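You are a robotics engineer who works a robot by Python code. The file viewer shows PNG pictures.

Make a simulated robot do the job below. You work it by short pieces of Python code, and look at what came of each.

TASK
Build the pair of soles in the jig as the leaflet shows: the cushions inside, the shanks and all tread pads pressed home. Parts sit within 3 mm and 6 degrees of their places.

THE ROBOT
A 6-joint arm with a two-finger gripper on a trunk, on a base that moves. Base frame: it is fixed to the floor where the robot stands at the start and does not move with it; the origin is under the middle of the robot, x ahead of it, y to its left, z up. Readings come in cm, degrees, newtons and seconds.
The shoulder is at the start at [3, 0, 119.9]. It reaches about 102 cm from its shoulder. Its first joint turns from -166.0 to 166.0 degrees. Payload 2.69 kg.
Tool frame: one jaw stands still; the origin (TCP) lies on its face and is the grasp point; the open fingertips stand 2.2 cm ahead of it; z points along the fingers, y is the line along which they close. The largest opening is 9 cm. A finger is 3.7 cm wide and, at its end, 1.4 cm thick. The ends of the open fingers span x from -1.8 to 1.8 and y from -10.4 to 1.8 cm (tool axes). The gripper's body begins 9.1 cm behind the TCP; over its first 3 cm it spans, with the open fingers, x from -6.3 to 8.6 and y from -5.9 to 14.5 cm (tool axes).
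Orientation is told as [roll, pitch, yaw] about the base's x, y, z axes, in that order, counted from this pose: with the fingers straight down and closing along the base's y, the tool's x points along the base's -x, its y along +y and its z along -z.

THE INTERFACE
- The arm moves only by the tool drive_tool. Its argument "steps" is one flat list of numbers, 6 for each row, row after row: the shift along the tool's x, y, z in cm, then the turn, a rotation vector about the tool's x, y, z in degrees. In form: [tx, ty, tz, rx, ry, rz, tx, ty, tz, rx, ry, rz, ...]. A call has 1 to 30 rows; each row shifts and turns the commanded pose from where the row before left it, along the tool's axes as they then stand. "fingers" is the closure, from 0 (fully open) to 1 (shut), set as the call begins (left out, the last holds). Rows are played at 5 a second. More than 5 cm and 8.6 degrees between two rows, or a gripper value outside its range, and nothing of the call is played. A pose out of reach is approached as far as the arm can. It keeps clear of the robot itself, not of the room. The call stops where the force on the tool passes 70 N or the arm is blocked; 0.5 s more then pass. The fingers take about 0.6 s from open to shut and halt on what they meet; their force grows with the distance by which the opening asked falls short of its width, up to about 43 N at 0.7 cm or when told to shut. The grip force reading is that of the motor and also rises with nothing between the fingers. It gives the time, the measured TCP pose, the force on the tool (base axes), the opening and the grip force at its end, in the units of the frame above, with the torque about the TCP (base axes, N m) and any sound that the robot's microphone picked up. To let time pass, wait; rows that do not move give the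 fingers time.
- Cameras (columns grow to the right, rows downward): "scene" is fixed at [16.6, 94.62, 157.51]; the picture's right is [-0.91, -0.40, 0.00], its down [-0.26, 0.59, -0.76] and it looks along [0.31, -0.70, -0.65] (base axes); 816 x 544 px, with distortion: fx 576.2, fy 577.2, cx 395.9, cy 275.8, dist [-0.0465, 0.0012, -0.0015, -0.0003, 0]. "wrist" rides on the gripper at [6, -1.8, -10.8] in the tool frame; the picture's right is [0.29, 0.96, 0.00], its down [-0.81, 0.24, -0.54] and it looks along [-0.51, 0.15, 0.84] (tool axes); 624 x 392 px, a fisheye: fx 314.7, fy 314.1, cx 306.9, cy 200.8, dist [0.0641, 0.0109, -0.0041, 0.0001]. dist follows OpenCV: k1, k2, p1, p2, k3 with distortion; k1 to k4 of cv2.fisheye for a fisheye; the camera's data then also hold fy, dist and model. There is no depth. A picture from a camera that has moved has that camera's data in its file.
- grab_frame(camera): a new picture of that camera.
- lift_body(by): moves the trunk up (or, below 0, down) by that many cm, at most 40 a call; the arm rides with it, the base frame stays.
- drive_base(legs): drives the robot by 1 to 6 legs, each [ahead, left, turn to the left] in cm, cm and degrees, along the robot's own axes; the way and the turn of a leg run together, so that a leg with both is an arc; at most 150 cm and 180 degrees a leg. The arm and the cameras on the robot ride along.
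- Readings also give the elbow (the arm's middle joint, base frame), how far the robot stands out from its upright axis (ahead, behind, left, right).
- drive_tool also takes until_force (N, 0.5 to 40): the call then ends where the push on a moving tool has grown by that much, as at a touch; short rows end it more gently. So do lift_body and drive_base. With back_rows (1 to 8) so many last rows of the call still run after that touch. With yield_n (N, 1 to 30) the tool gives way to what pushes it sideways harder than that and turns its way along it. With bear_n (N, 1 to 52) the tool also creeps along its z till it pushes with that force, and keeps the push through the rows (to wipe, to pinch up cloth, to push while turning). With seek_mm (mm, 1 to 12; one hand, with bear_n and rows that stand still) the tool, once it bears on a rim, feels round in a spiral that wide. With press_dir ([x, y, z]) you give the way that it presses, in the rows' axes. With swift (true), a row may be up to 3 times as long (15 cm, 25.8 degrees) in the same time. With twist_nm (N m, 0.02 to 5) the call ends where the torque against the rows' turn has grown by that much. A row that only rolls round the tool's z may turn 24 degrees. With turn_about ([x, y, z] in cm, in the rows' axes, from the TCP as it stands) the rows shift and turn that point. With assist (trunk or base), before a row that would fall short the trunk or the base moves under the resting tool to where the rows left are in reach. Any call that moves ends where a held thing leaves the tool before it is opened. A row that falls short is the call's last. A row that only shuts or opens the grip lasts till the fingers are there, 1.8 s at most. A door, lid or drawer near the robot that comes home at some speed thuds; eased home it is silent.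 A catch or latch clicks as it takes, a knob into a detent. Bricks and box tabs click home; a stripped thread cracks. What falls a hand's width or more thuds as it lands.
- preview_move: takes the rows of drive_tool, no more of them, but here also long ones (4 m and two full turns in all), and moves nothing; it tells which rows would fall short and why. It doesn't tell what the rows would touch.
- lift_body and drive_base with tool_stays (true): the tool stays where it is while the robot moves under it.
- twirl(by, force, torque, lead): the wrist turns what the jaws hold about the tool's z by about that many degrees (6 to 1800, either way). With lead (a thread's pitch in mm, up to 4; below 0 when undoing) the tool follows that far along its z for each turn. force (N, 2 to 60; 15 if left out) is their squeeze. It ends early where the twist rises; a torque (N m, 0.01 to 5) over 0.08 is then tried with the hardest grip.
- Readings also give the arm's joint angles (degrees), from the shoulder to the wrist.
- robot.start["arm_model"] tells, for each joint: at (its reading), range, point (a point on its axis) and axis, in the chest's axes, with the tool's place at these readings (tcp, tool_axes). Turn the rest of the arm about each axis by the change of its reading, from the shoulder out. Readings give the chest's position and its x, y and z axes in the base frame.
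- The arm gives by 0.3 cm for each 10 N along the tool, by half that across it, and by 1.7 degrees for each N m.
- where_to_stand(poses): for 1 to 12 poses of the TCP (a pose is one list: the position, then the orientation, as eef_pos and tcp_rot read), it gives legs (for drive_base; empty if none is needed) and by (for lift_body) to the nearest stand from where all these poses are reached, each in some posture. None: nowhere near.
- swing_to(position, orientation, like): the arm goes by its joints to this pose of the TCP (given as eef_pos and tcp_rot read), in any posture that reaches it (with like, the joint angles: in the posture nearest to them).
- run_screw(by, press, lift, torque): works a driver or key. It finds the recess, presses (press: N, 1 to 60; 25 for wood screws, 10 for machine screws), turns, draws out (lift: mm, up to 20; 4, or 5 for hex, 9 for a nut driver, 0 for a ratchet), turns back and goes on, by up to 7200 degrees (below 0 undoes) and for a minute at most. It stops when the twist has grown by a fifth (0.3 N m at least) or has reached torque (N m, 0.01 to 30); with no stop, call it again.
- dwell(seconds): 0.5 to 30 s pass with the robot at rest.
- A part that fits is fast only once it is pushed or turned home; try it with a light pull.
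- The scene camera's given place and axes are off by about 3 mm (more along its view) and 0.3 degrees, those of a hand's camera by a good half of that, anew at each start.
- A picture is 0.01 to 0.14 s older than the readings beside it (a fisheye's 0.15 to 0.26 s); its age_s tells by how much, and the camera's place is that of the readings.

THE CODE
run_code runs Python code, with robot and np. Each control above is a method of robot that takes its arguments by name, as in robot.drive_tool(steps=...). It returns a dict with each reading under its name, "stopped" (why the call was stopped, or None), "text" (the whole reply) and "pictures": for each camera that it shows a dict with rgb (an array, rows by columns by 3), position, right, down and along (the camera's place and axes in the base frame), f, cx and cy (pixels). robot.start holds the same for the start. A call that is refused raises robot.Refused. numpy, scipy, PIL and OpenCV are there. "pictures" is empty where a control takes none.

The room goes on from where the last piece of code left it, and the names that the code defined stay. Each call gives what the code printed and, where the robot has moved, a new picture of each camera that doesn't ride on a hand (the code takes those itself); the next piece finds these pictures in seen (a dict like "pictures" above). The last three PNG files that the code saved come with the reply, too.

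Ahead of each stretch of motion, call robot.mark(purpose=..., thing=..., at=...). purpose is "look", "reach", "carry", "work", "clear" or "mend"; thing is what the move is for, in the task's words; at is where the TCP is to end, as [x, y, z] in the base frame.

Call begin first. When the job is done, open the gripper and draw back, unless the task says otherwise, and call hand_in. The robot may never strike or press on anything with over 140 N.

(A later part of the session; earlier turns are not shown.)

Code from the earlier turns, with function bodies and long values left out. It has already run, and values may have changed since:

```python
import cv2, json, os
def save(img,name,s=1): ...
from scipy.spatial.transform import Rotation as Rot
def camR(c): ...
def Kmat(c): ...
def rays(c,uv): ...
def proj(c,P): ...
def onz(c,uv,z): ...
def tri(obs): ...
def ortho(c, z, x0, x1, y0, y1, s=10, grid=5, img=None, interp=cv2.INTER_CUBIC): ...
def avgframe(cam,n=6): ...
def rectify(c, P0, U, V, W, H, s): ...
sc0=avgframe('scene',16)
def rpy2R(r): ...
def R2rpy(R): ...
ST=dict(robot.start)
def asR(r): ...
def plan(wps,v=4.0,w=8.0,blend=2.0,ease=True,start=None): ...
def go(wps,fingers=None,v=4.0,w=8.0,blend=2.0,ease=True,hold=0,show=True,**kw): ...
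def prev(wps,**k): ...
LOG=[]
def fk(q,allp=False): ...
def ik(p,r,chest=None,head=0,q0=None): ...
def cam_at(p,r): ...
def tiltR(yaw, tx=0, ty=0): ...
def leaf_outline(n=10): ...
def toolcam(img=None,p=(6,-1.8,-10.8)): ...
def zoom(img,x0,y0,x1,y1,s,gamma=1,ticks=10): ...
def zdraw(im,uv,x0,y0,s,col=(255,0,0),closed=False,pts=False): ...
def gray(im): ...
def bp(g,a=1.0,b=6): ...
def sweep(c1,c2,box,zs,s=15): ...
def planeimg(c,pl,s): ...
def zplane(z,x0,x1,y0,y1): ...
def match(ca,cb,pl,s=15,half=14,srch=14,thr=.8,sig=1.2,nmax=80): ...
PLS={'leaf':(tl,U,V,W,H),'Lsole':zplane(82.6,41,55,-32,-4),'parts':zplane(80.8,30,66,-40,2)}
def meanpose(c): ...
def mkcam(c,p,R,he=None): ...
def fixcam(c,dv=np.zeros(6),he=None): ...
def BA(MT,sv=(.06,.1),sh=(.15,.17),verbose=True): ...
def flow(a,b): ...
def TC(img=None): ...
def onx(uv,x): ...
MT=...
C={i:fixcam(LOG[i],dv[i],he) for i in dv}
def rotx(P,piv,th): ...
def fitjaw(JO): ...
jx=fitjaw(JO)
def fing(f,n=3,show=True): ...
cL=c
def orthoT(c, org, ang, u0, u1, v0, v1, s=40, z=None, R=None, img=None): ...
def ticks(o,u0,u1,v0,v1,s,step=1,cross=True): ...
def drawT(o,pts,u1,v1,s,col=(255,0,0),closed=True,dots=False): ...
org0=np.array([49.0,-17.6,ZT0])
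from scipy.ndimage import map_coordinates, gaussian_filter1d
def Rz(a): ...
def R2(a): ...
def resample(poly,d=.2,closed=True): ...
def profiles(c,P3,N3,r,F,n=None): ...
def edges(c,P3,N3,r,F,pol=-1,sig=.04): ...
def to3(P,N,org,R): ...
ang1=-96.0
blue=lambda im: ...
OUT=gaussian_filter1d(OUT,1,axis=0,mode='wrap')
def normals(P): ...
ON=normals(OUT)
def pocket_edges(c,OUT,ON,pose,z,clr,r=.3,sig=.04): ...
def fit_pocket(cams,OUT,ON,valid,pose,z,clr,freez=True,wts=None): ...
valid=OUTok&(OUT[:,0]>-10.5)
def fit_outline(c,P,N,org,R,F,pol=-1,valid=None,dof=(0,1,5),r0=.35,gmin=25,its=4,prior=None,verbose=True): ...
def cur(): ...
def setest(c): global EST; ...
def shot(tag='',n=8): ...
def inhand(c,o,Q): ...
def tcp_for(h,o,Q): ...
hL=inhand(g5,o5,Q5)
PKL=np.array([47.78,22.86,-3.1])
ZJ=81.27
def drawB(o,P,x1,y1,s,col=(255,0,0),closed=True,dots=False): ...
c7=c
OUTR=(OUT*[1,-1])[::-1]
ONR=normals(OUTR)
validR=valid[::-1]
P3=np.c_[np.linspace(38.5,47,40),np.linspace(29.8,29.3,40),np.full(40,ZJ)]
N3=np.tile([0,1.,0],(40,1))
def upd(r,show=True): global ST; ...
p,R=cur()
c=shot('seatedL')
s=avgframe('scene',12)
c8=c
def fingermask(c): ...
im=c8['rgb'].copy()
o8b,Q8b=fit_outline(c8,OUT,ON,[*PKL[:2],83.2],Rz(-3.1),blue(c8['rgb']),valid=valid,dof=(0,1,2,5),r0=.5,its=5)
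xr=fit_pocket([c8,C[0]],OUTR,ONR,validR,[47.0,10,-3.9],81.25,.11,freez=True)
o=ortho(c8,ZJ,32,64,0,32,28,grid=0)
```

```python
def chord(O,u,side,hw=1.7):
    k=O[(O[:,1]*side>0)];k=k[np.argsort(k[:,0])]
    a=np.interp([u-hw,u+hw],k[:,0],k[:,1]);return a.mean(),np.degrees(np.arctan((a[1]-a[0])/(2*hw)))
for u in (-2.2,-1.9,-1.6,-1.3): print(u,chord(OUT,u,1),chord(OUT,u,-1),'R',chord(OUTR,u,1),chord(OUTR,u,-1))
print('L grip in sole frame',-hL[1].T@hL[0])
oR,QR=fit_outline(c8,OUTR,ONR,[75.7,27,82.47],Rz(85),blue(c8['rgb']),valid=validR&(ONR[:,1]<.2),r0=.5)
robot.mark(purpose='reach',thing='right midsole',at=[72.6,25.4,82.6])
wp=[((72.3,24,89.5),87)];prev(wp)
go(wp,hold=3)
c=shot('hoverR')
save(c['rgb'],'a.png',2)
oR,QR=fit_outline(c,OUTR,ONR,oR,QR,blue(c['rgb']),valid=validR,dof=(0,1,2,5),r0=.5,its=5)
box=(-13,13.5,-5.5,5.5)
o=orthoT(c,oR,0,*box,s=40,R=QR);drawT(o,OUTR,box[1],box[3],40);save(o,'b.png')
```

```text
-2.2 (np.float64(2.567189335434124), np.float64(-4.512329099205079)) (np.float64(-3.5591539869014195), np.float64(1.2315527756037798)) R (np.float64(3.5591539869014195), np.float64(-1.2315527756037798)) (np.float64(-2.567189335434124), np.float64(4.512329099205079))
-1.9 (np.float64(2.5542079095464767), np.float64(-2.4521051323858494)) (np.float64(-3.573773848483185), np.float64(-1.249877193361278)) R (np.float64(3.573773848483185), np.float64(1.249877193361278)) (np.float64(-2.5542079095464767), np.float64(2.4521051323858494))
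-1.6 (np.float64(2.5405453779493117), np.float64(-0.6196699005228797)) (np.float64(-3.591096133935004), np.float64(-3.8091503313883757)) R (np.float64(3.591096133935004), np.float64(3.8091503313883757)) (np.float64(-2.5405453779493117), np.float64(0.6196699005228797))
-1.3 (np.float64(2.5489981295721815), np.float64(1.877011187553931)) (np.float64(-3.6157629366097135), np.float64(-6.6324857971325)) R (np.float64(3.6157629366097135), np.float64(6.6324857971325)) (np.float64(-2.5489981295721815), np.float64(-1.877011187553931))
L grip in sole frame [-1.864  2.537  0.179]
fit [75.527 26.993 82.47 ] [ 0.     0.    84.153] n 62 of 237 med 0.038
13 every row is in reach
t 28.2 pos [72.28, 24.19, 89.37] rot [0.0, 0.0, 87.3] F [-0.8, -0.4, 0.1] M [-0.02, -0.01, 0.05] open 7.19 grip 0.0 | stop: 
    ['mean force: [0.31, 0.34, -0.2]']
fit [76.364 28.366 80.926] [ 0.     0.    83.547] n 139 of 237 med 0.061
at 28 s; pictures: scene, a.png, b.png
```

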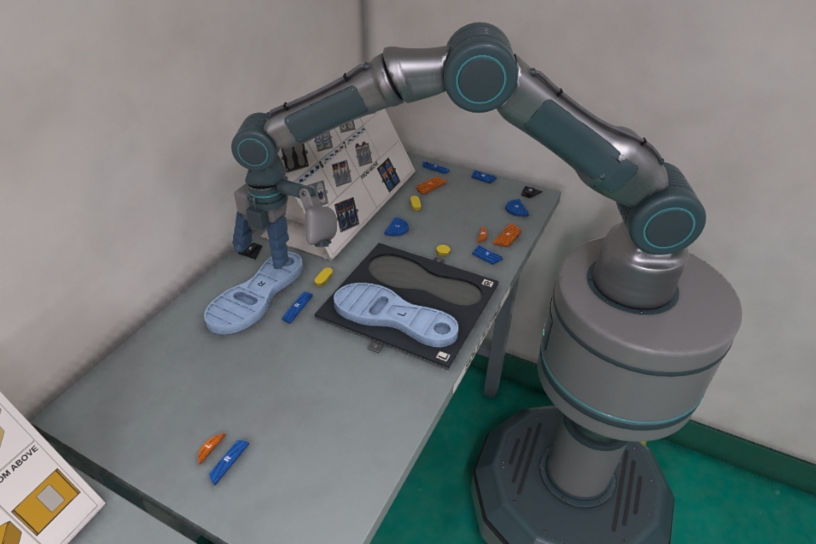

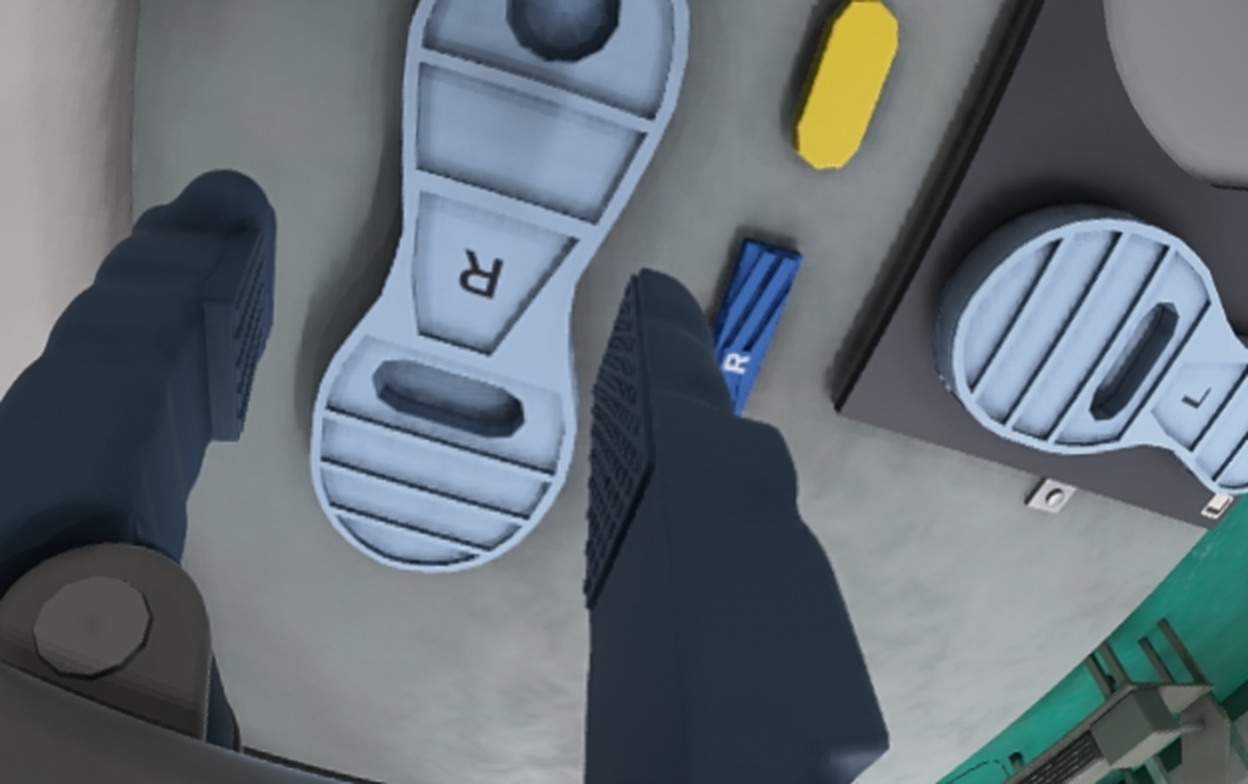

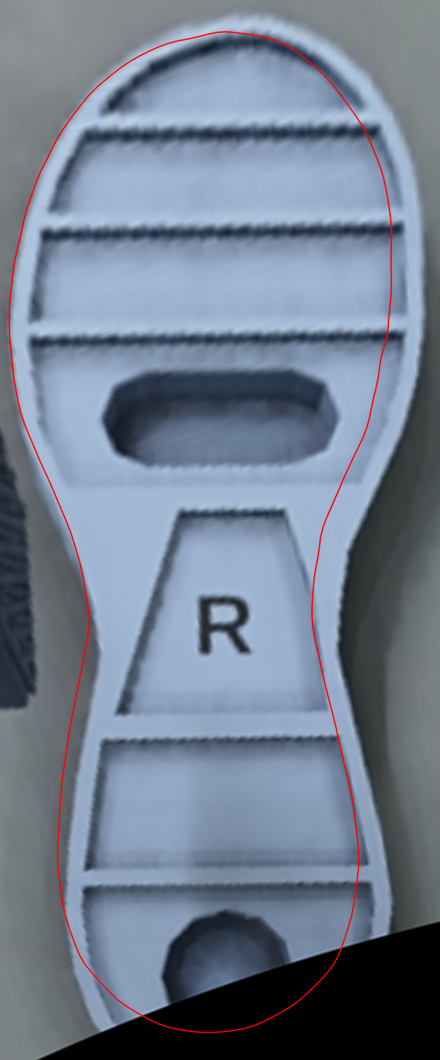

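```python
c9=c
def F_sole(im): 
    f=im.astype(np.float32);return cv2.GaussianBlur(f[...,2]-f[...,0],(0,0),.5)*3+f[...,2]*.3
def coarse(c,P,N,org,R,F,pol=-1,rng=1.0,ra=4,step=.1,da=1.,e=.1,valid=None):
    s=1/step;P=P if valid is None else P[valid];N=N if valid is None else N[valid]
    L=np.abs(P).max()+rng+1
    o=orthoT(c,org,0,-L,L,-L,L,s=s*2,R=R,img=F)
    m=c.get('mask');m=(fingermask(c) if c['model']=='fisheye' else np.ones(F.shape,np.uint8)) if m is None else m
    mk=orthoT(c,org,0,-L,L,-L,L,s=s*2,R=R,img=m.astype(np.float32))>.9
    o=cv2.GaussianBlur(o,(0,0),1.2);mk=cv2.erode(mk.astype(np.uint8),np.ones((7,7),np.uint8))
    gu=-np.gradient(o,axis=0)*mk;gv=-np.gradient(o,axis=1)*mk
    nrm=np.hypot(gu,gv);sc_=np.percentile(nrm[nrm>0],95);k=1/np.maximum(nrm/sc_,1);gu*=k;gv*=k
    sh=np.arange(-rng,rng+1e-6,step);best=(-1e9,)
    for a in np.arange(-ra,ra+1e-6,da):
        p=P@R2(a).T;n=N@R2(a).T
        i=np.round((L-p[:,0,None]-sh)*s*2-.5).astype(int);j=np.round((L-p[:,1,None]-sh)*s*2-.5).astype(int)
        i=np.clip(i,0,o.shape[0]-1);j=np.clip(j,0,o.shape[1]-1)
        S=pol*(gu[i[:,:,None],j[:,None,:]]*n[:,0,None,None]+gv[i[:,:,None],j[:,None,:]]*n[:,1,None,None]).sum(0)
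        q=np.unravel_index(S.argmax(),S.shape)
        if S[q]>best[0]: best=(S[q],sh[q[0]],sh[q[1]],a)
    return np.array(org)+R@[best[1],best[2],0],R@Rz(best[3])
oR,QR=coarse(c9,OUTR,ONR,[75.7,27,82.47],Rz(84),F_sole(c9['rgb']),valid=validR)
oR,QR=fit_outline(c9,OUTR,ONR,oR,QR,blue(c9['rgb']),valid=validR,dof=(0,1,2,5),r0=.2,its=4)
o=orthoT(c9,oR,0,*box,s=40,R=QR);drawT(o,OUTR,box[1],box[3],40);save(o,'b.png')
oR,QR=coarse(c9,OUTR,ONR,[75.7,27,82.47],Rz(84),F_sole(c9['rgb']),valid=validR)
oR,QR=fit_outline(c9,OUTR,ONR,oR,QR,blue(c9['rgb']),valid=validR,dof=(0,1,5),r0=.2,its=4)
a,b=coarse(c9,OUT,ON,o8b,Q8b,F_sole(c9['rgb']),valid=valid);fit_outline(c9,OUT,ON,a,b,blue(c9['rgb']),valid=valid,dof=(0,1,5),r0=.2)
PLS['Rsole']=zplane(82.4,69,84,13,42);PLS['Lin']=zplane(83.1,34,62,16,30);PLS['mid']=zplane(81.1,58,72,12,34)
for i,j,ks in [(8,9,['Rsole','Lin','mid'])]:
    for k in ks:
        m=match(LOG[i],LOG[j],PLS[k],s=15,sig=1.8,thr=.75);print(i,j,k,len(m));MT+=[(i,j,k,a,b) for a,b in m]
he,dv=BA(MT)
C={i:fixcam(LOG[i],dv[i],he) for i in dv}
for i,j,k,a,b in MT:
    if i==8:print(i,j,k,tri([(C[i],a),(C[j],b)]))
```

```text
fit [76.554 26.967 82.359] [ 0.     0.    83.774] n 193 of 237 med 0.017
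fit [76.542 26.846 82.47 ] [ 0.    0.   83.75] n 192 of 237 med 0.022
fit [48.318 22.857 83.152] [ 0.     0.    -2.823] n 169 of 237 med 0.043
8 9 Rsole 6
8 9 Lin 4
8 9 mid 2
he [ 0.022  0.1   -0.     0.076  0.178 -0.081] sd [0.089 0.084 0.15  0.126 0.09  0.149] cost 27.791028531981024 n 115
0 start [ 0.001  0.005 -0.02  -0.009  0.021  0.077]
3 hoverL2 [ 0.048  0.027  0.068  0.009 -0.001  0.186]
4 atL [-0.049 -0.032 -0.048  0.001 -0.012 -0.254]
8 seatedL [ 0.002  0.01  -0.003 -0.005  0.036 -0.021]
9 hoverR [-0.002 -0.01   0.003  0.007 -0.032  0.036]
8 9 Rsole (array([75.688, 25.996, 82.146]), [0.0, 0.0])
8 9 Rsole (array([77.497, 27.85 , 82.393]), [0.01, 0.01])
8 9 Rsole (array([74.251, 31.242, 82.06 ]), [0.03, 0.03])
8 9 Rsole (array([78.881, 30.452, 82.076]), [0.0, 0.0])
8 9 Rsole (array([75.366, 28.021, 82.383]), [0.03, 0.03])
8 9 Rsole (array([78.223, 31.127, 82.068]), [0.0, 0.0])
8 9 Lin (array([58.667, 25.201, 82.997]), [0.02, 0.02])
8 9 Lin (array([55.542, 18.001, 83.206]), [0.06, 0.06])
8 9 Lin (array([58.351, 19.037, 82.978]), [0.03, 0.03])
8 9 Lin (array([49.083, 23.665, 82.917]), [0.04, 0.04])
8 9 mid (array([65.958, 19.397, 81.073]), [0.02, 0.02])
8 9 mid (array([67.366, 19.479, 81.16 ]), [0.02, 0.02])
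at 28 s; pictures: b.png
```

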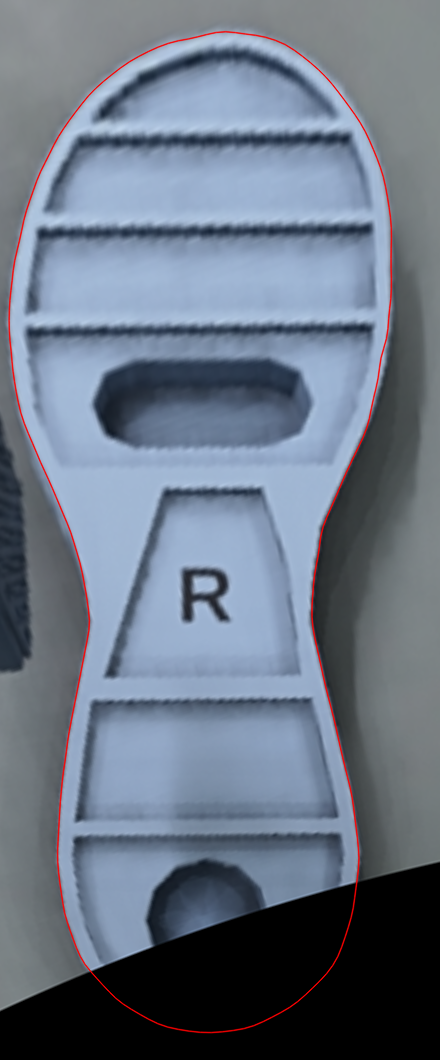

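```python
HE=he.copy();c9=fixcam(LOG[9]);setest(c9)
oR,QR=fit_outline(c9,OUTR,ONR,oR,QR,blue(c9['rgb']),valid=validR,dof=(0,1,2,5),r0=.2,its=4)
g=oR+QR@[-1.8,3.58+.22,0];g[2]=82.62;yw=Rot.from_matrix(QR).as_euler('xyz',degrees=True)[2]+2.0
print(g,yw)
go([(g+[0,0,3],yw),(g,yw)],v=2.5,blend=1,hold=1)
fing(0.41,4)
c=shot('gripR');g10=c
save(c['rgb'],'a.png',2)
a,b=coarse(c,OUTR,ONR,oR,QR,F_sole(c['rgb']),valid=validR,rng=.5,ra=2)
o10,Q10=fit_outline(c,OUTR,ONR,a,b,blue(c['rgb']),valid=validR,dof=(0,1,2,5),r0=.2,its=4)
hR=inhand(c,o10,Q10);print(hR[0],c['p'],R2rpy(c['R']))
o=orthoT(c,o10,0,*box,s=40,R=Q10);drawT(o,OUTR,box[1],box[3],40);save(o,'b.png')
```

```text
fit [76.546 26.93  82.36 ] [ 0.     0.    83.805] n 193 of 237 med 0.018
[72.574 25.55  82.62 ] 85.80474710646463
t 29.6 pos [72.64, 25.42, 82.65] rot [0.1, 0.2, 85.9] F [0.2, 0.0, 0.1] M [0.01, -0.02, -0.03] open 7.19 grip 0.1 | stop: 
t 31.0 pos [72.71, 25.33, 82.67] rot [-0.1, 0.1, 85.9] F [0.7, -0.4, -0.2] M [-0.01, 0.04, 0.01] open 5.89 grip 33.5 | stop: 
    ['mean force: [0.28, 0.2, 0.41]']
fit [76.363 26.934 82.516] [ 0.     0.    84.161] n 94 of 237 med 0.017
[-1.847 -3.638  0.176] [72.601 25.356 82.684] [-0.175  0.113 85.844]
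at 31 s; pictures: scene, a.png, b.png
```

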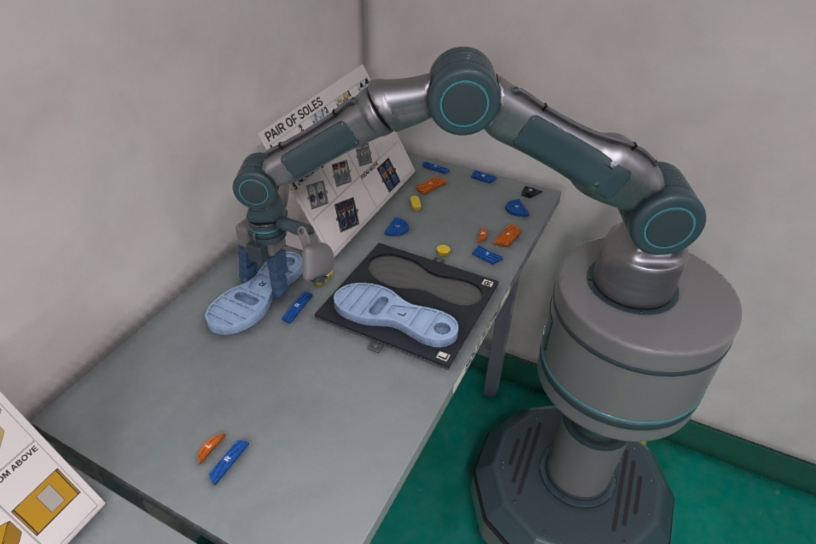

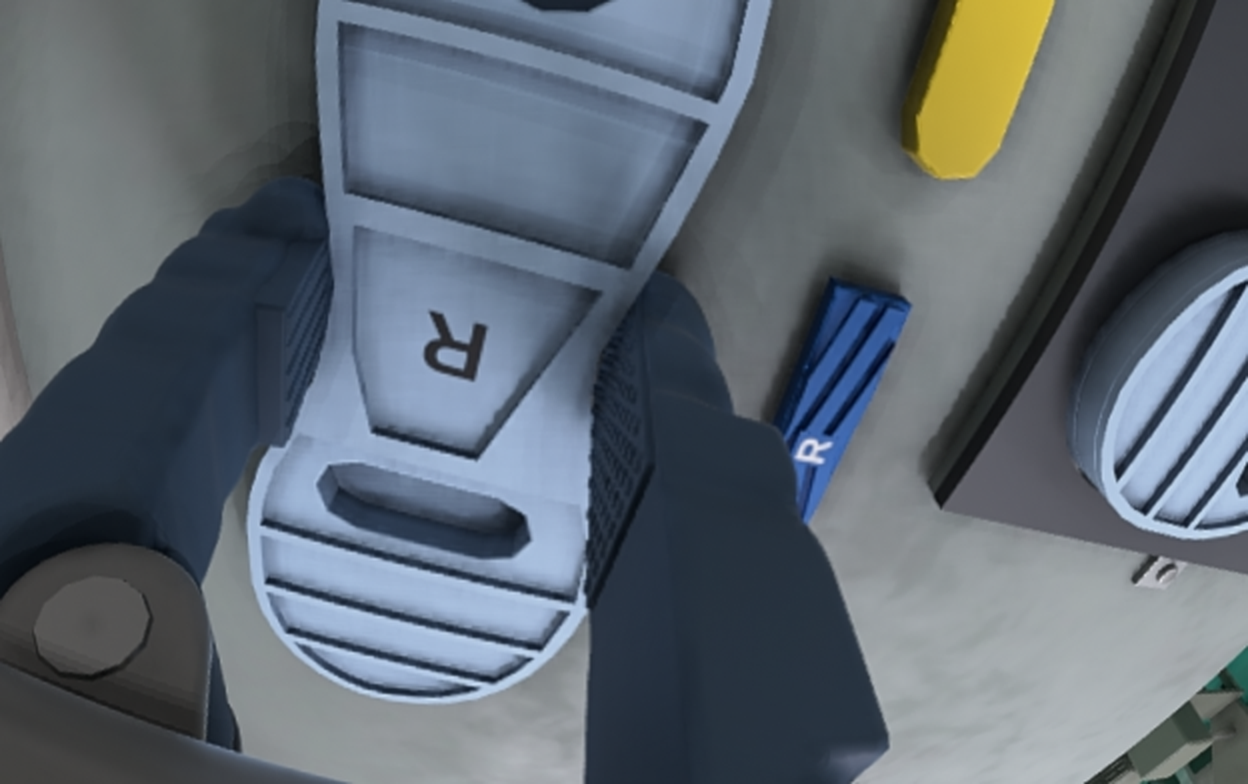

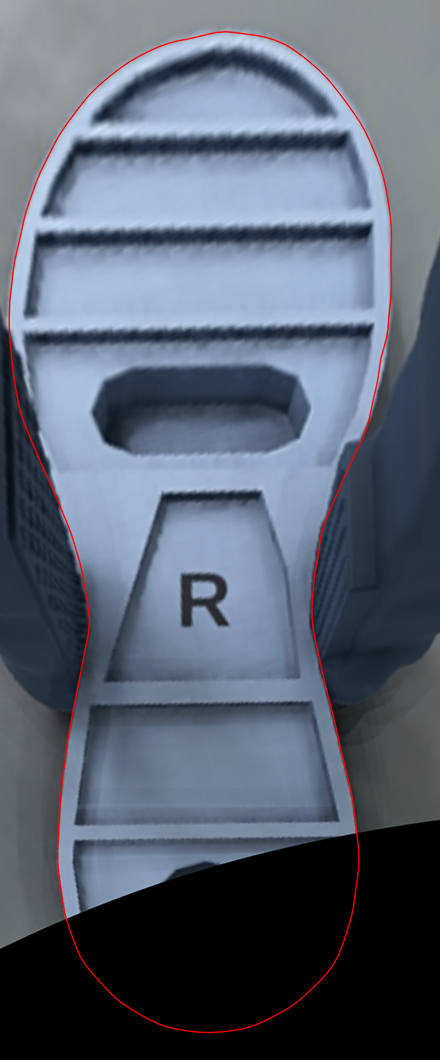

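```python
c8=fixcam(LOG[8]);c3=fixcam(LOG[3]);c4=fixcam(LOG[4])
views=[]
for k,o,Q,mir in [(c3,org0,Rz(ang1),0),(c8,o8b,Q8b,0),(c9,oR,QR,1)]:
    o,Q=fit_outline(k,OUTR if mir else OUT,ONR if mir else ON,o,Q,blue(k['rgb']),valid=validR if mir else valid,dof=(0,1,2,5),r0=.25)
    views.append((k,o,Q,mir))
def solev(v,bx,s):
    k,o,Q,mir=v
    if mir: return orthoT(k,o,0,bx[0],bx[1],-bx[3],-bx[2],s=s,R=Q)[:,::-1].copy()
    return orthoT(k,o,0,*bx,s=s,R=Q)
def stretch(o,lo=60,hi=235): return np.clip((o.astype(float)-lo)/(hi-lo)*255,0,255).astype(np.uint8)
for nm,bx in [('a.png',(-13,-2.5,-4.5,4)),('b.png',(-4.5,6,-5.5,4.5)),('c.png',(4.5,13,-5.5,4.5))]:
    s=60;ims=[]
    for v in views:
        o=stretch(solev(v,bx,s));drawT(o,OUT-ON*.38,bx[1],bx[3],s,dots=True);ims.append(ticks(o,*bx,s))
    save(np.hstack(ims),nm)
```

```text
fit [ 48.963 -17.571  82.432] [  0.      0.    -96.099] n 174 of 237 med 0.009
fit [47.939 22.829 83.151] [ 0.     0.    -2.891] n 201 of 237 med 0.014
fit [76.546 26.93  82.36 ] [ 0.     0.    83.805] n 193 of 237 med 0.018
at 31 s; pictures: a.png, b.png, c.png
```

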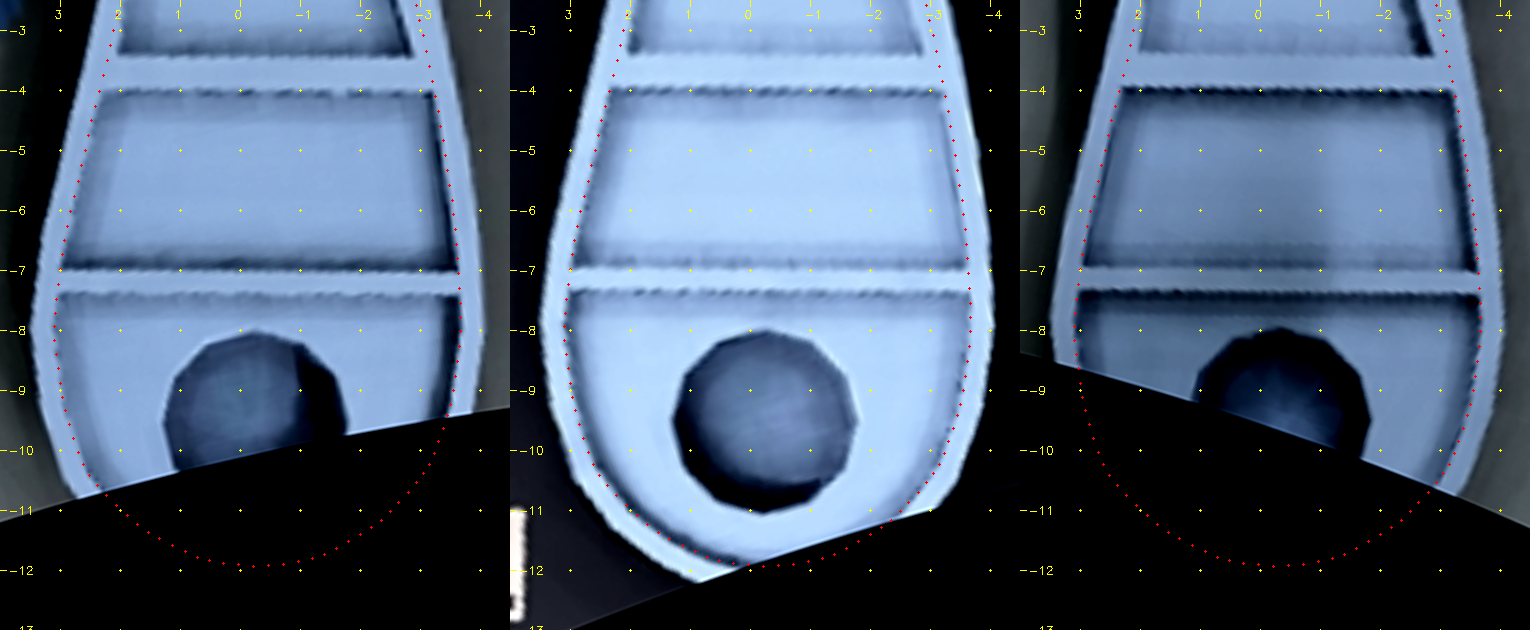

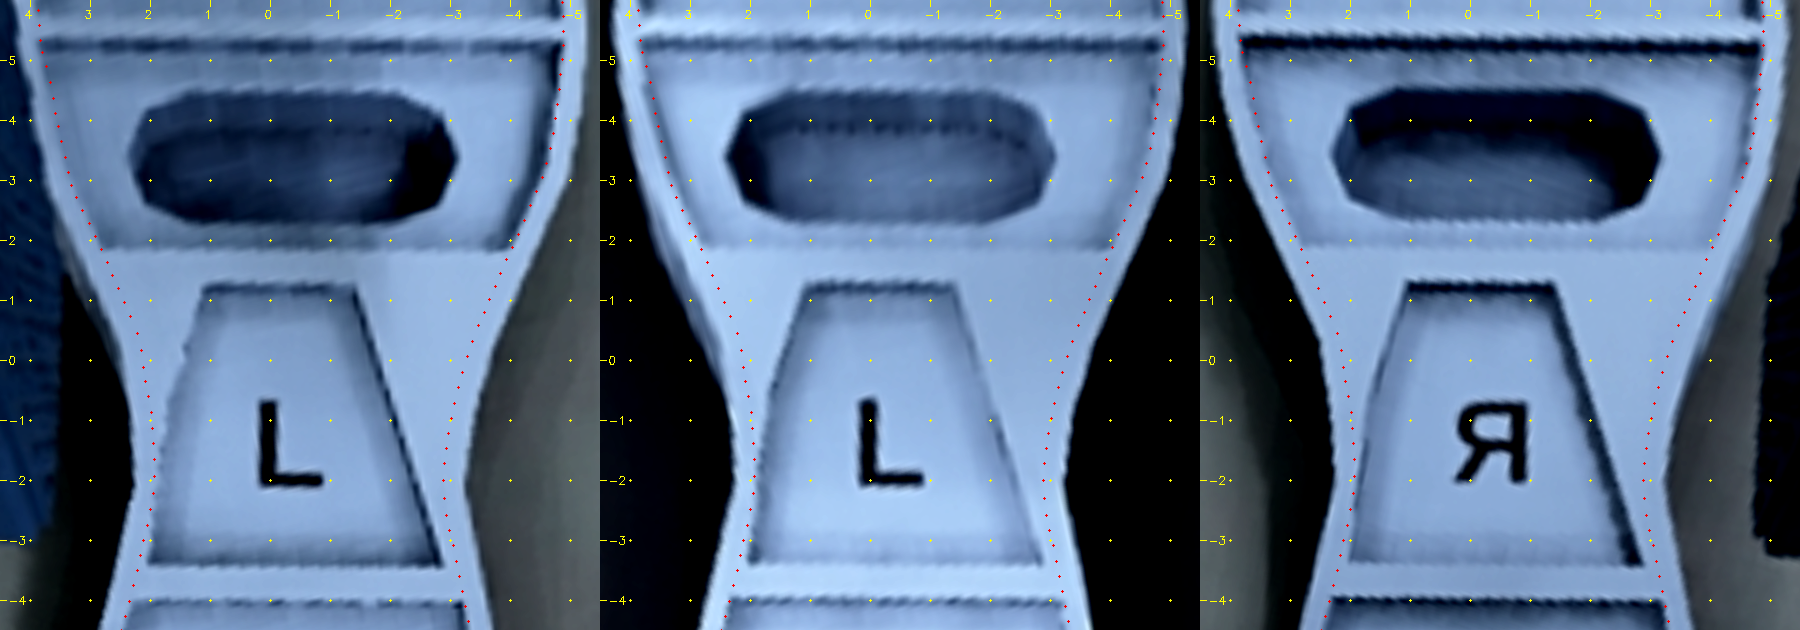

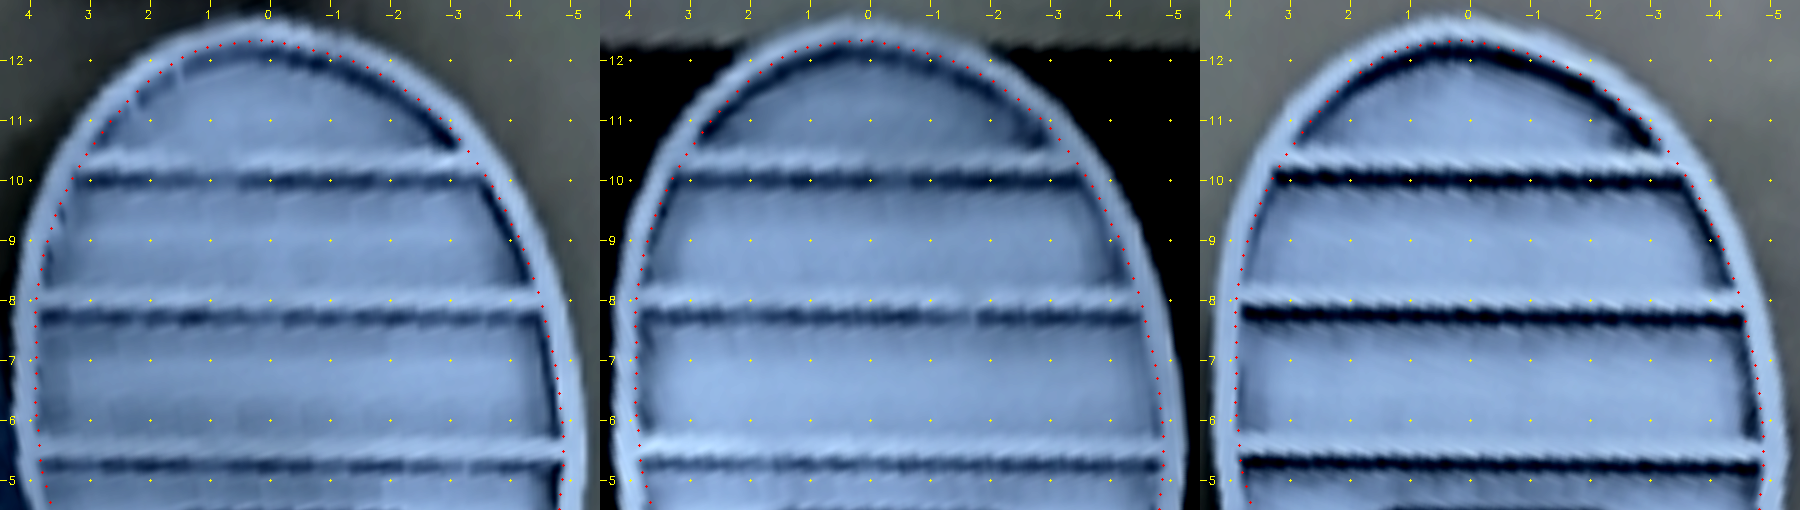

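```python
# heel end from the seated view and the pocket's rim
k,o,Q,_=views[1];P3,N3=to3(OUT,ON,o,Q);kk=dict(k);kk['mask']=np.ones((392,624),np.uint8)
d,g,ok=edges(kk,P3,N3,.2,blue(k['rgb']));h=OUT[:,0]<-9
dd=np.where(ok&h,d,np.nan);idx=np.where(h)[0];good=idx[np.isfinite(dd[idx])];dd[idx]=np.interp(idx,good,dd[good]);dd=gaussian_filter1d(np.nan_to_num(dd),1.5,mode='wrap');print(dd[idx])
OUT=OUT+ON*dd[:,None];ON=normals(OUT);OUTR=(OUT*[1,-1])[::-1];ONR=normals(OUTR)
INN=OUT-ON*.38
def clipu(poly,u0,u1):
    def cl(P,u,sg):
        out=[]
        for a,b in zip(P,np.roll(P,-1,0)):
            ia,ib=(a[0]-u)*sg>=0,(b[0]-u)*sg>=0
            if ia: out.append(a)
            if ia!=ib: out.append(a+(b-a)*(u-a[0])/(b[0]-a[0]))
        return np.array(out)
    return cl(cl(poly,u0,1),u1,-1)
REC={'heel':clipu(INN,-20,-7.33),'hf':clipu(INN,-6.98,-3.97),'ball':clipu(INN,1.85,5.38),'s1':clipu(INN,5.73,7.85),'s2':clipu(INN,8.2,10.14),'toe':clipu(INN,10.5,20),
     'shank':np.array([(1.3,1.08),(-.9,1.74),(-3.42,2.03),(-3.42,-2.87),(1.3,-1.4)])}
def mirror(P): return (np.array(P)*[1,-1])[::-1]
def solemodel(side,skip=()):
    f=(lambda P:P) if side=='L' else mirror
    O=f(OUT);Ps=[O];Ns=[normals(O)];lab=['out']*len(O)
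    for k,v in REC.items():
        if k in skip: continue
        p,n=resample(f(v),.25);Ps.append(p);Ns.append(-n);lab+=[k]*len(p)
    return np.vstack(Ps),np.vstack(Ns),np.array(lab)
def fit_sole(c,side,o,Q,dof=(0,1,2,5),skip=(),r0=.2,docoarse=True,rng=.5,**kw):
    O=OUT if side=='L' else OUTR
    if docoarse: o,Q=coarse(c,O,normals(O),o,Q,F_sole(c['rgb']),rng=rng,ra=1)
    P,N,lab=solemodel(side,skip)
    # drop outline points whose side wall faces the camera
    v=np.einsum('ij,ij->i',*(lambda a,b:((c['position']-a)/np.linalg.norm(c['position']-a,axis=1,keepdims=True),b))(*to3(P,N,o,Q)))
    return fit_outline(c,P,N,o,Q,blue(c['rgb']),valid=~((lab=='out')&(v>-.02)),dof=dof,r0=r0,gmin=40,**kw)
for k,o,Q,mir in views: fit_sole(k,'LR'[mir],o,Q)
o10,Q10=fit_sole(g10,'R',o10,Q10);fit_sole(g10,'R',o10,Q10,dof=range(6))
hR=inhand(g10,o10,Q10);print(hR[0])
o8,Q8=fit_sole(c8,'L',*views[1][1:3])
xr=fit_pocket([c8],OUTR,ONR,validR,[47.3,9.7,-3.9],81.25,.11,freez=False)
relR=(Q8.T@(np.r_[xr[:2],o8[2]]-o8),Q8.T@Rz(xr[2]));print(relR[0])
robot.mark(purpose='carry',thing='right midsole',at=[45.7,13.4,83.4])
p,R=tcp_for(hR,[*xr[:2],ZJ+2.42+.7],Rz(xr[2]));print(p,R2rpy(R))
setest(g10)
wp=[((72.3,25.6,88.5),g10['R']),((58,20,90),45),(p+[0,0,4],R),(p,R)];prev(wp)
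go(wp,v=3.5,w=7,hold=3)
c=shot('overR');save(c['rgb'],'a.png',2)
```

```text
[-0.007 -0.014 -0.02  -0.021 -0.016 -0.012 -0.007  0.001  0.015  0.03   0.038  0.043  0.05   0.059  0.068  0.074  0.075  0.074  0.071  0.068  0.064  0.061
  0.057  0.054  0.051  0.047  0.044  0.04   0.037  0.034  0.03   0.027  0.023  0.02   0.014  0.007 -0.003 -0.011 -0.015 -0.014 -0.012 -0.01  -0.008]
fit [ 48.974 -17.534  82.456] [  0.      0.    -96.091] n 654 of 785 med 0.016
fit [47.942 22.832 83.146] [ 0.     0.    -2.881] n 701 of 785 med 0.017
fit [76.551 26.919 82.366] [ 0.     0.    83.833] n 669 of 785 med 0.022
fit [76.343 26.815 82.559] [ 0.     0.    84.351] n 500 of 785 med 0.028
fit [76.312 26.834 82.526] [-0.942 -0.201 84.415] n 504 of 785 med 0.017
[-1.726 -3.626  0.133]
fit [47.942 22.832 83.146] [ 0.     0.    -2.881] n 701 of 785 med 0.017
pocket [47.281  9.674 -3.883 81.25   0.134] n 97 rms 0.022
[  0.002 -13.175   0.   ]
[45.708 13.369 84.515] [-0.175  0.113 -2.391]
15 every row is in reach
t 35.1 pos [45.69, 13.55, 84.63] rot [-0.3, 0.5, -2.3] F [0.2, 0.2, -0.9] M [0.02, 0.01, 0.02] open 5.89 grip 33.4 | stop: 
    ['mean force: [-0.21, -0.43, -0.78]']
at 35 s; pictures: scene, a.png
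```

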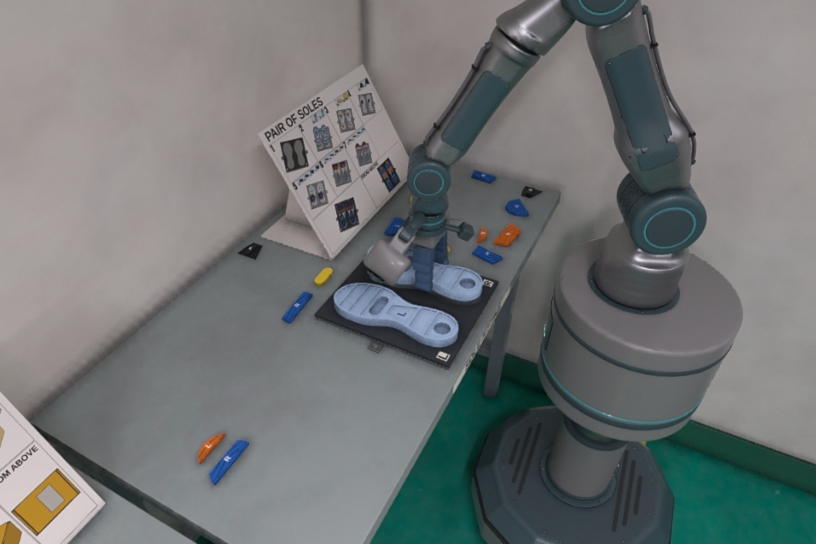

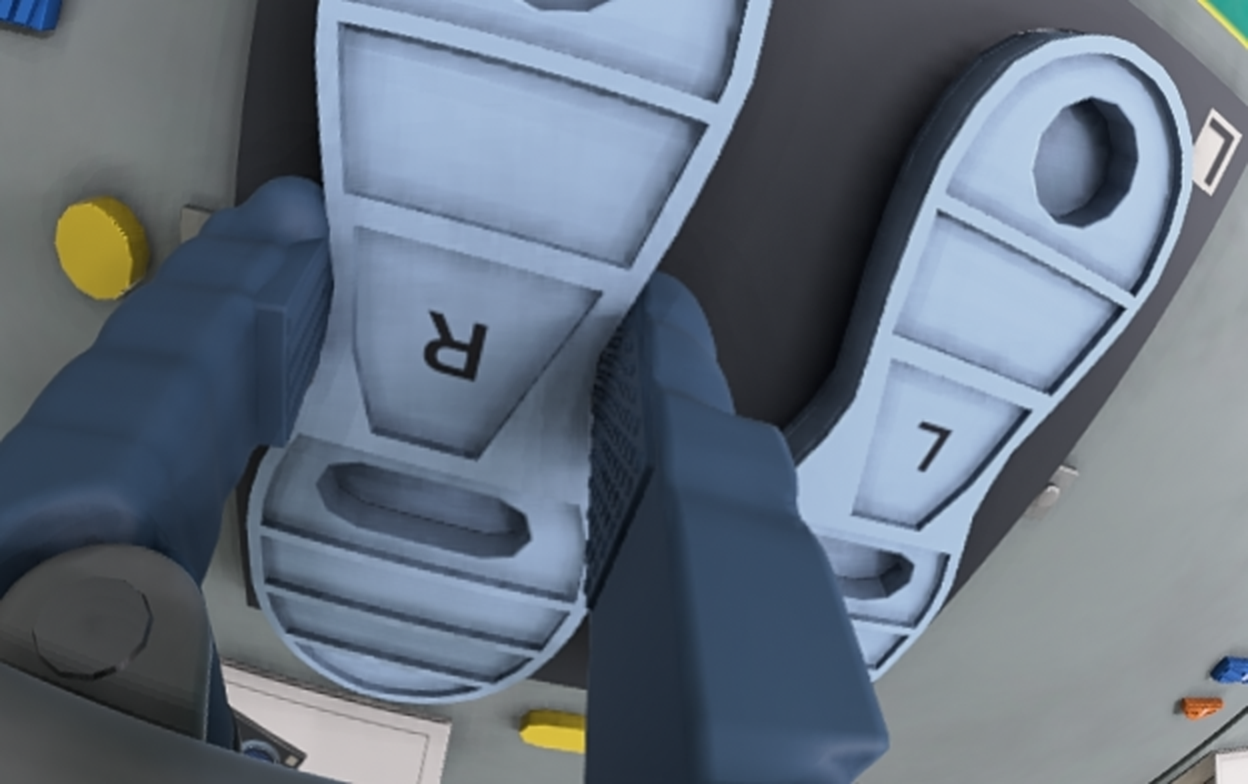

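```python
c11=c
oH,QH=fit_sole(c11,'R',c11['p']+c11['R']@hR[0],c11['R']@hR[1],dof=range(6),docoarse=False)
cc=dict(c11);m=fingermask(c11);m[:,:395]=0;cc['mask']=m
oL_,QL_=fit_sole(cc,'L',o8,Q8,dof=(0,1,2,5));fit_sole(cc,'L',oL_,QL_,dof=range(6));oL2,QL2=fit_sole(cc,'L',o8,Q8,dof=(0,1,5))
for a,b in [(oL_,QL_),(oL2,QL2)]:
    tgt=a+b@relR[0];Qt=b@relR[1];print('target',tgt,Rot.from_matrix(Qt).as_euler('xyz',degrees=True))
print('held bottom',oH-QH[:,2]*2.42)
```

```text
fit [47.203  9.914 84.428] [-1.145  0.204 -3.688] n 509 of 785 med 0.017
fit [47.828 22.772 83.002] [ 0.     0.    -2.932] n 380 of 785 med 0.014
fit [47.824 22.77  83.014] [-0.243 -0.07  -2.979] n 380 of 785 med 0.014
fit [47.793 22.63  83.146] [ 0.     0.    -2.832] n 378 of 785 med 0.035
target [47.156  9.615 83.002] [ 0.     0.    -3.934]
target [47.143  9.471 83.146] [ 0.     0.    -3.834]
held bottom [47.191  9.867 82.009]
at 35 s; pictures: none, as the robot has not moved
```

```python
hR=inhand(c11,oH,QH)
tgt=oL_+QL_@relR[0];Qt=Rot.from_euler('xyz',[-.15,0,-3.93],degrees=True).as_matrix()
p,R=tcp_for(hR,tgt,Qt);print(p,R2rpy(R))
setest(c11)
go([(p+[0,0,.95],R),(p+[0,0,-.3],R)],v=.35,blend=.1,ease=False,until_force=5)
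```

```text
[45.571 13.274 83.208] [ 0.643  0.253 -2.516]
t 36.6 pos [45.72, 13.18, 83.82] rot [0.7, 0.1, -2.6] F [-0.2, 0.7, -1.0] M [0.03, 0.04, 0.01] open 5.89 grip 33.2 | stop: stopped in row 5: the force on the tool changed by as much as was aske
at 37 s; pictures: scene
```

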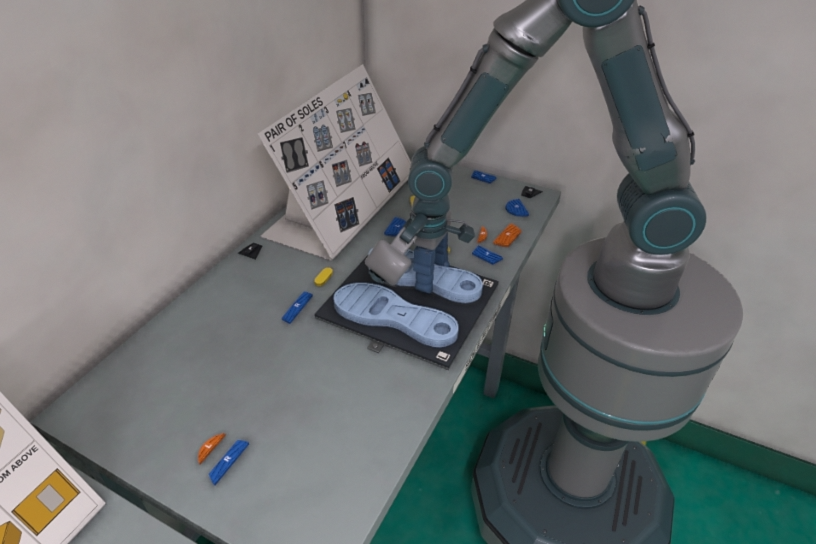

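```python
c12=shot('rimR');save(c12['rgb'],'a.png',2)
oH2,QH2=fit_sole(c12,'R',c12['p']+c12['R']@hR[0],c12['R']@hR[1],dof=range(6),docoarse=False)
cc=dict(c12);m=fingermask(c12);m[:,:395]=0;cc['mask']=m
a,b=fit_sole(cc,'L',oL_,QL_,dof=range(6))
print('held rel L',b.T@(oH2-a),Rot.from_matrix(b.T@QH2).as_euler('xyz',degrees=True),'want',relR[0],Rot.from_matrix(relR[1]).as_euler('xyz',degrees=True))
# jig edges relative to the L sole, in c8, c9, c12
def jigedge(c,o,Q,dz,pts,nrm,r=.5):
    P3,N3=to3(pts,np.tile(nrm,(len(pts),1)),o-Q[:,2]*dz,Q);d,g,ok=edges(c,P3,N3,r,gray(c['rgb']),+1);ok&=g>100
    return (pts+np.outer(d,nrm))[ok]
for dz in (1.8,1.9):
  for nm,k,o,Q in [('c8',c8,o8,Q8),('c12',c12,a,b),('c11',c11,oL_,QL_)]:
    for en,pts,nrm in [('left',np.c_[np.linspace(-13,14,55),np.full(55,6.4)],[0,1]),('right',np.c_[np.linspace(-13,14,55),np.full(55,-19.5)],[0,-1]),('far',np.c_[np.full(51,14.4),np.linspace(-19,6,51)],[1,0]),('near',np.c_[np.full(51,-14.1),np.linspace(-19,6,51)],[-1,0])]:
        e=jigedge(k,o,Q,dz,pts,np.array(nrm,float))
        if len(e)>3: print(dz,nm,en,len(e),np.median(e,0),e[[0,-1]].ravel())
s=avgframe('scene',12)
save(zoom(s['rgb'],350,230,510,330,8,.8,0),'b.png')
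```

```text
fit [47.313  9.547 83.686] [-0.194 -0.138 -4.018] n 513 of 785 med 0.017
fit [47.908 22.775 82.994] [-0.184 -0.117 -3.113] n 387 of 785 med 0.014
held rel L [  0.126 -13.243   0.649] [-0.011 -0.019 -0.905] want [  0.002 -13.175   0.   ] [ 0.     0.    -1.002]
1.8 c8 left 28 [-6.25  6.36] [-13.      6.435  14.      6.173]
1.8 c8 right 24 [ -2.25  -19.409] [ -8.    -19.332   4.    -19.449]
1.8 c8 far 33 [14.228 -3.   ] [ 14.245 -11.     14.302   6.   ]
1.8 c12 left 42 [-0.75  6.58] [-11.      6.677  10.      6.269]
1.8 c12 right 9 [ -4.5   -19.203] [ -6.5   -19.193  -2.5   -19.218]
1.8 c12 far 24 [ 14.186 -12.75 ] [ 14.065 -19.     14.179  -6.5  ]
1.8 c12 near 5 [-13.894   2.5  ] [-13.897   1.5   -13.899   3.5  ]
1.8 c11 left 43 [-1.5    6.538] [-12.      6.643   9.5     6.018]
1.8 c11 right 9 [ -4.5   -19.266] [ -6.5   -19.246  -2.5   -19.28 ]
1.8 c11 far 7 [14.259 -7.5  ] [ 14.293 -19.     14.324  -6.   ]
1.8 c11 near 7 [-13.878   3.   ] [-13.904   1.5   -13.878   4.5  ]
1.9 c8 left 28 [-6.25   6.384] [-13.      6.457  14.      6.189]
1.9 c8 right 23 [ -2.5   -19.499] [ -8.    -19.425   4.    -19.533]
1.9 c8 far 35 [14.324 -2.5  ] [ 14.34  -11.     14.385   6.   ]
1.9 c12 left 42 [-0.5    6.708] [-11.      6.82   10.      6.364]
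1.9 c12 right 9 [ -4.5   -19.258] [ -6.5   -19.248  -2.5   -19.273]
1.9 c12 far 24 [ 14.354 -12.75 ] [ 14.207 -19.     14.346  -6.5  ]
1.9 c12 near 5 [-13.941   2.5  ] [-13.938   1.5   -13.941   3.5  ]
1.9 c11 left 42 [-1.75   6.659] [-12.      6.75    9.5     6.112]
1.9 c11 right 9 [ -4.5   -19.323] [ -6.5   -19.303  -2.5   -19.337]
1.9 c11 far 6 [14.397 -7.25 ] [ 14.427 -19.     14.485  -6.   ]
1.9 c11 near 8 [-13.922   3.25 ] [-13.937   1.5   -13.9     5.   ]
at 37 s; pictures: a.png, b.png
```

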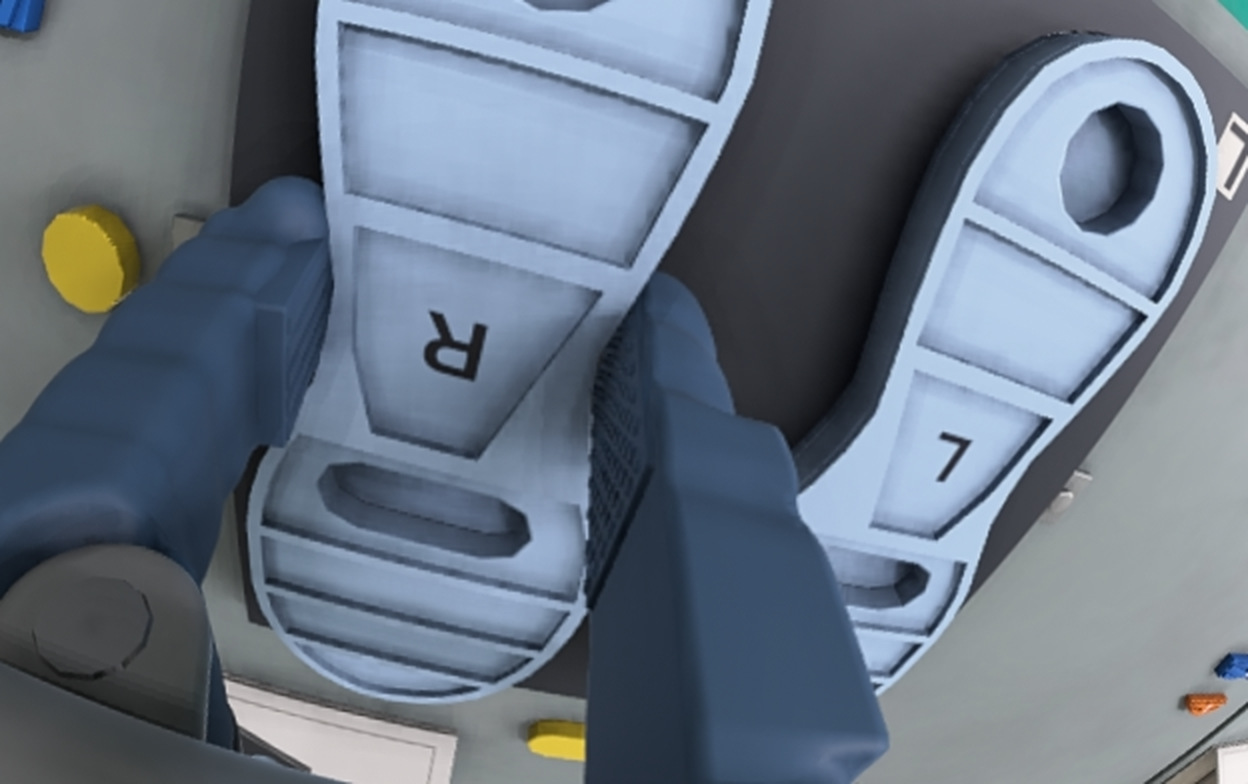

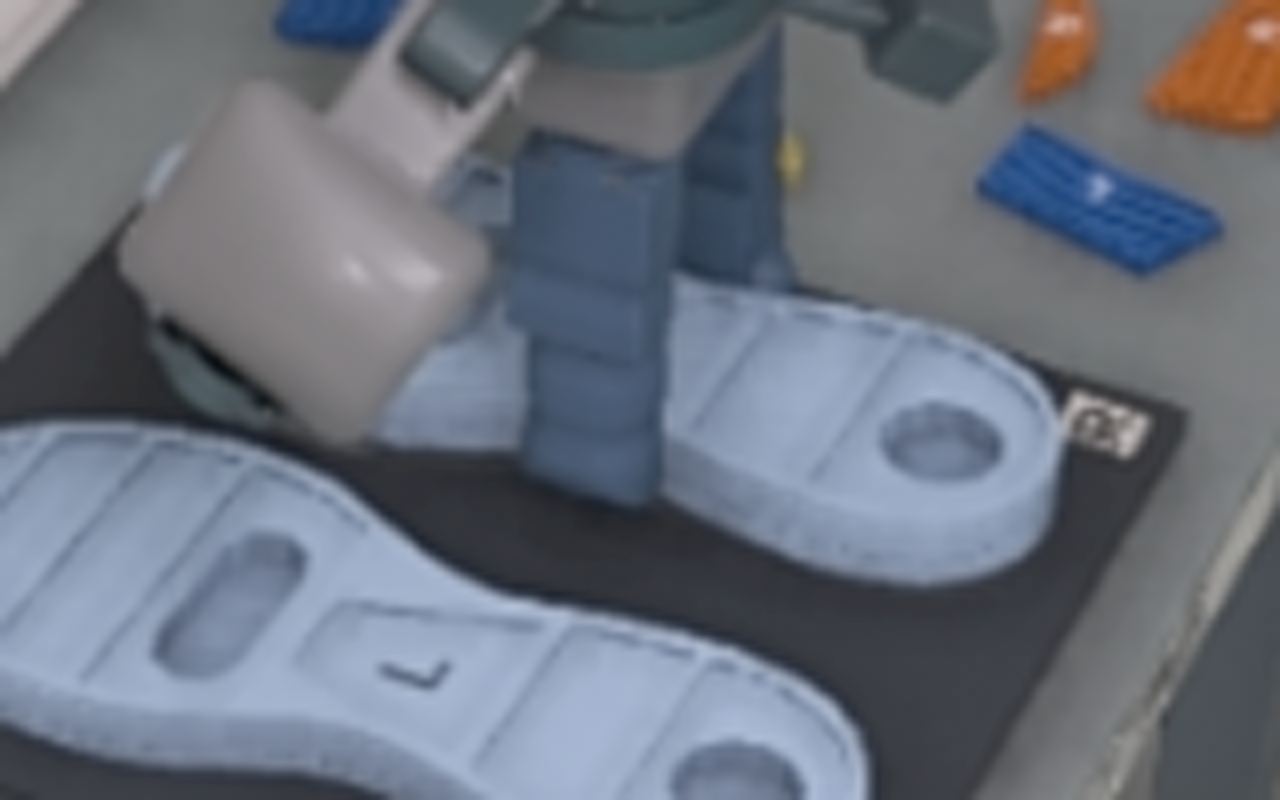

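```python
setest(c12);p,R=cur();d=b@[-.21,.28,0]
go([(p+d*.6+[0,0,.12],R),(p+d+[0,0,.05],R),(p+d+[0,0,-.9],R)],v=.3,blend=.05,ease=False,until_force=5)
```

```text
t 38.2 pos [45.51, 13.47, 83.37] rot [0.8, 0.0, -2.6] F [0.2, -1.3, 1.5] M [0.0, 0.02, -0.04] open 5.89 grip 33.4 | stop: stopped in row 5: the force on the tool changed by as much as was aske
at 38 s; pictures: scene
```

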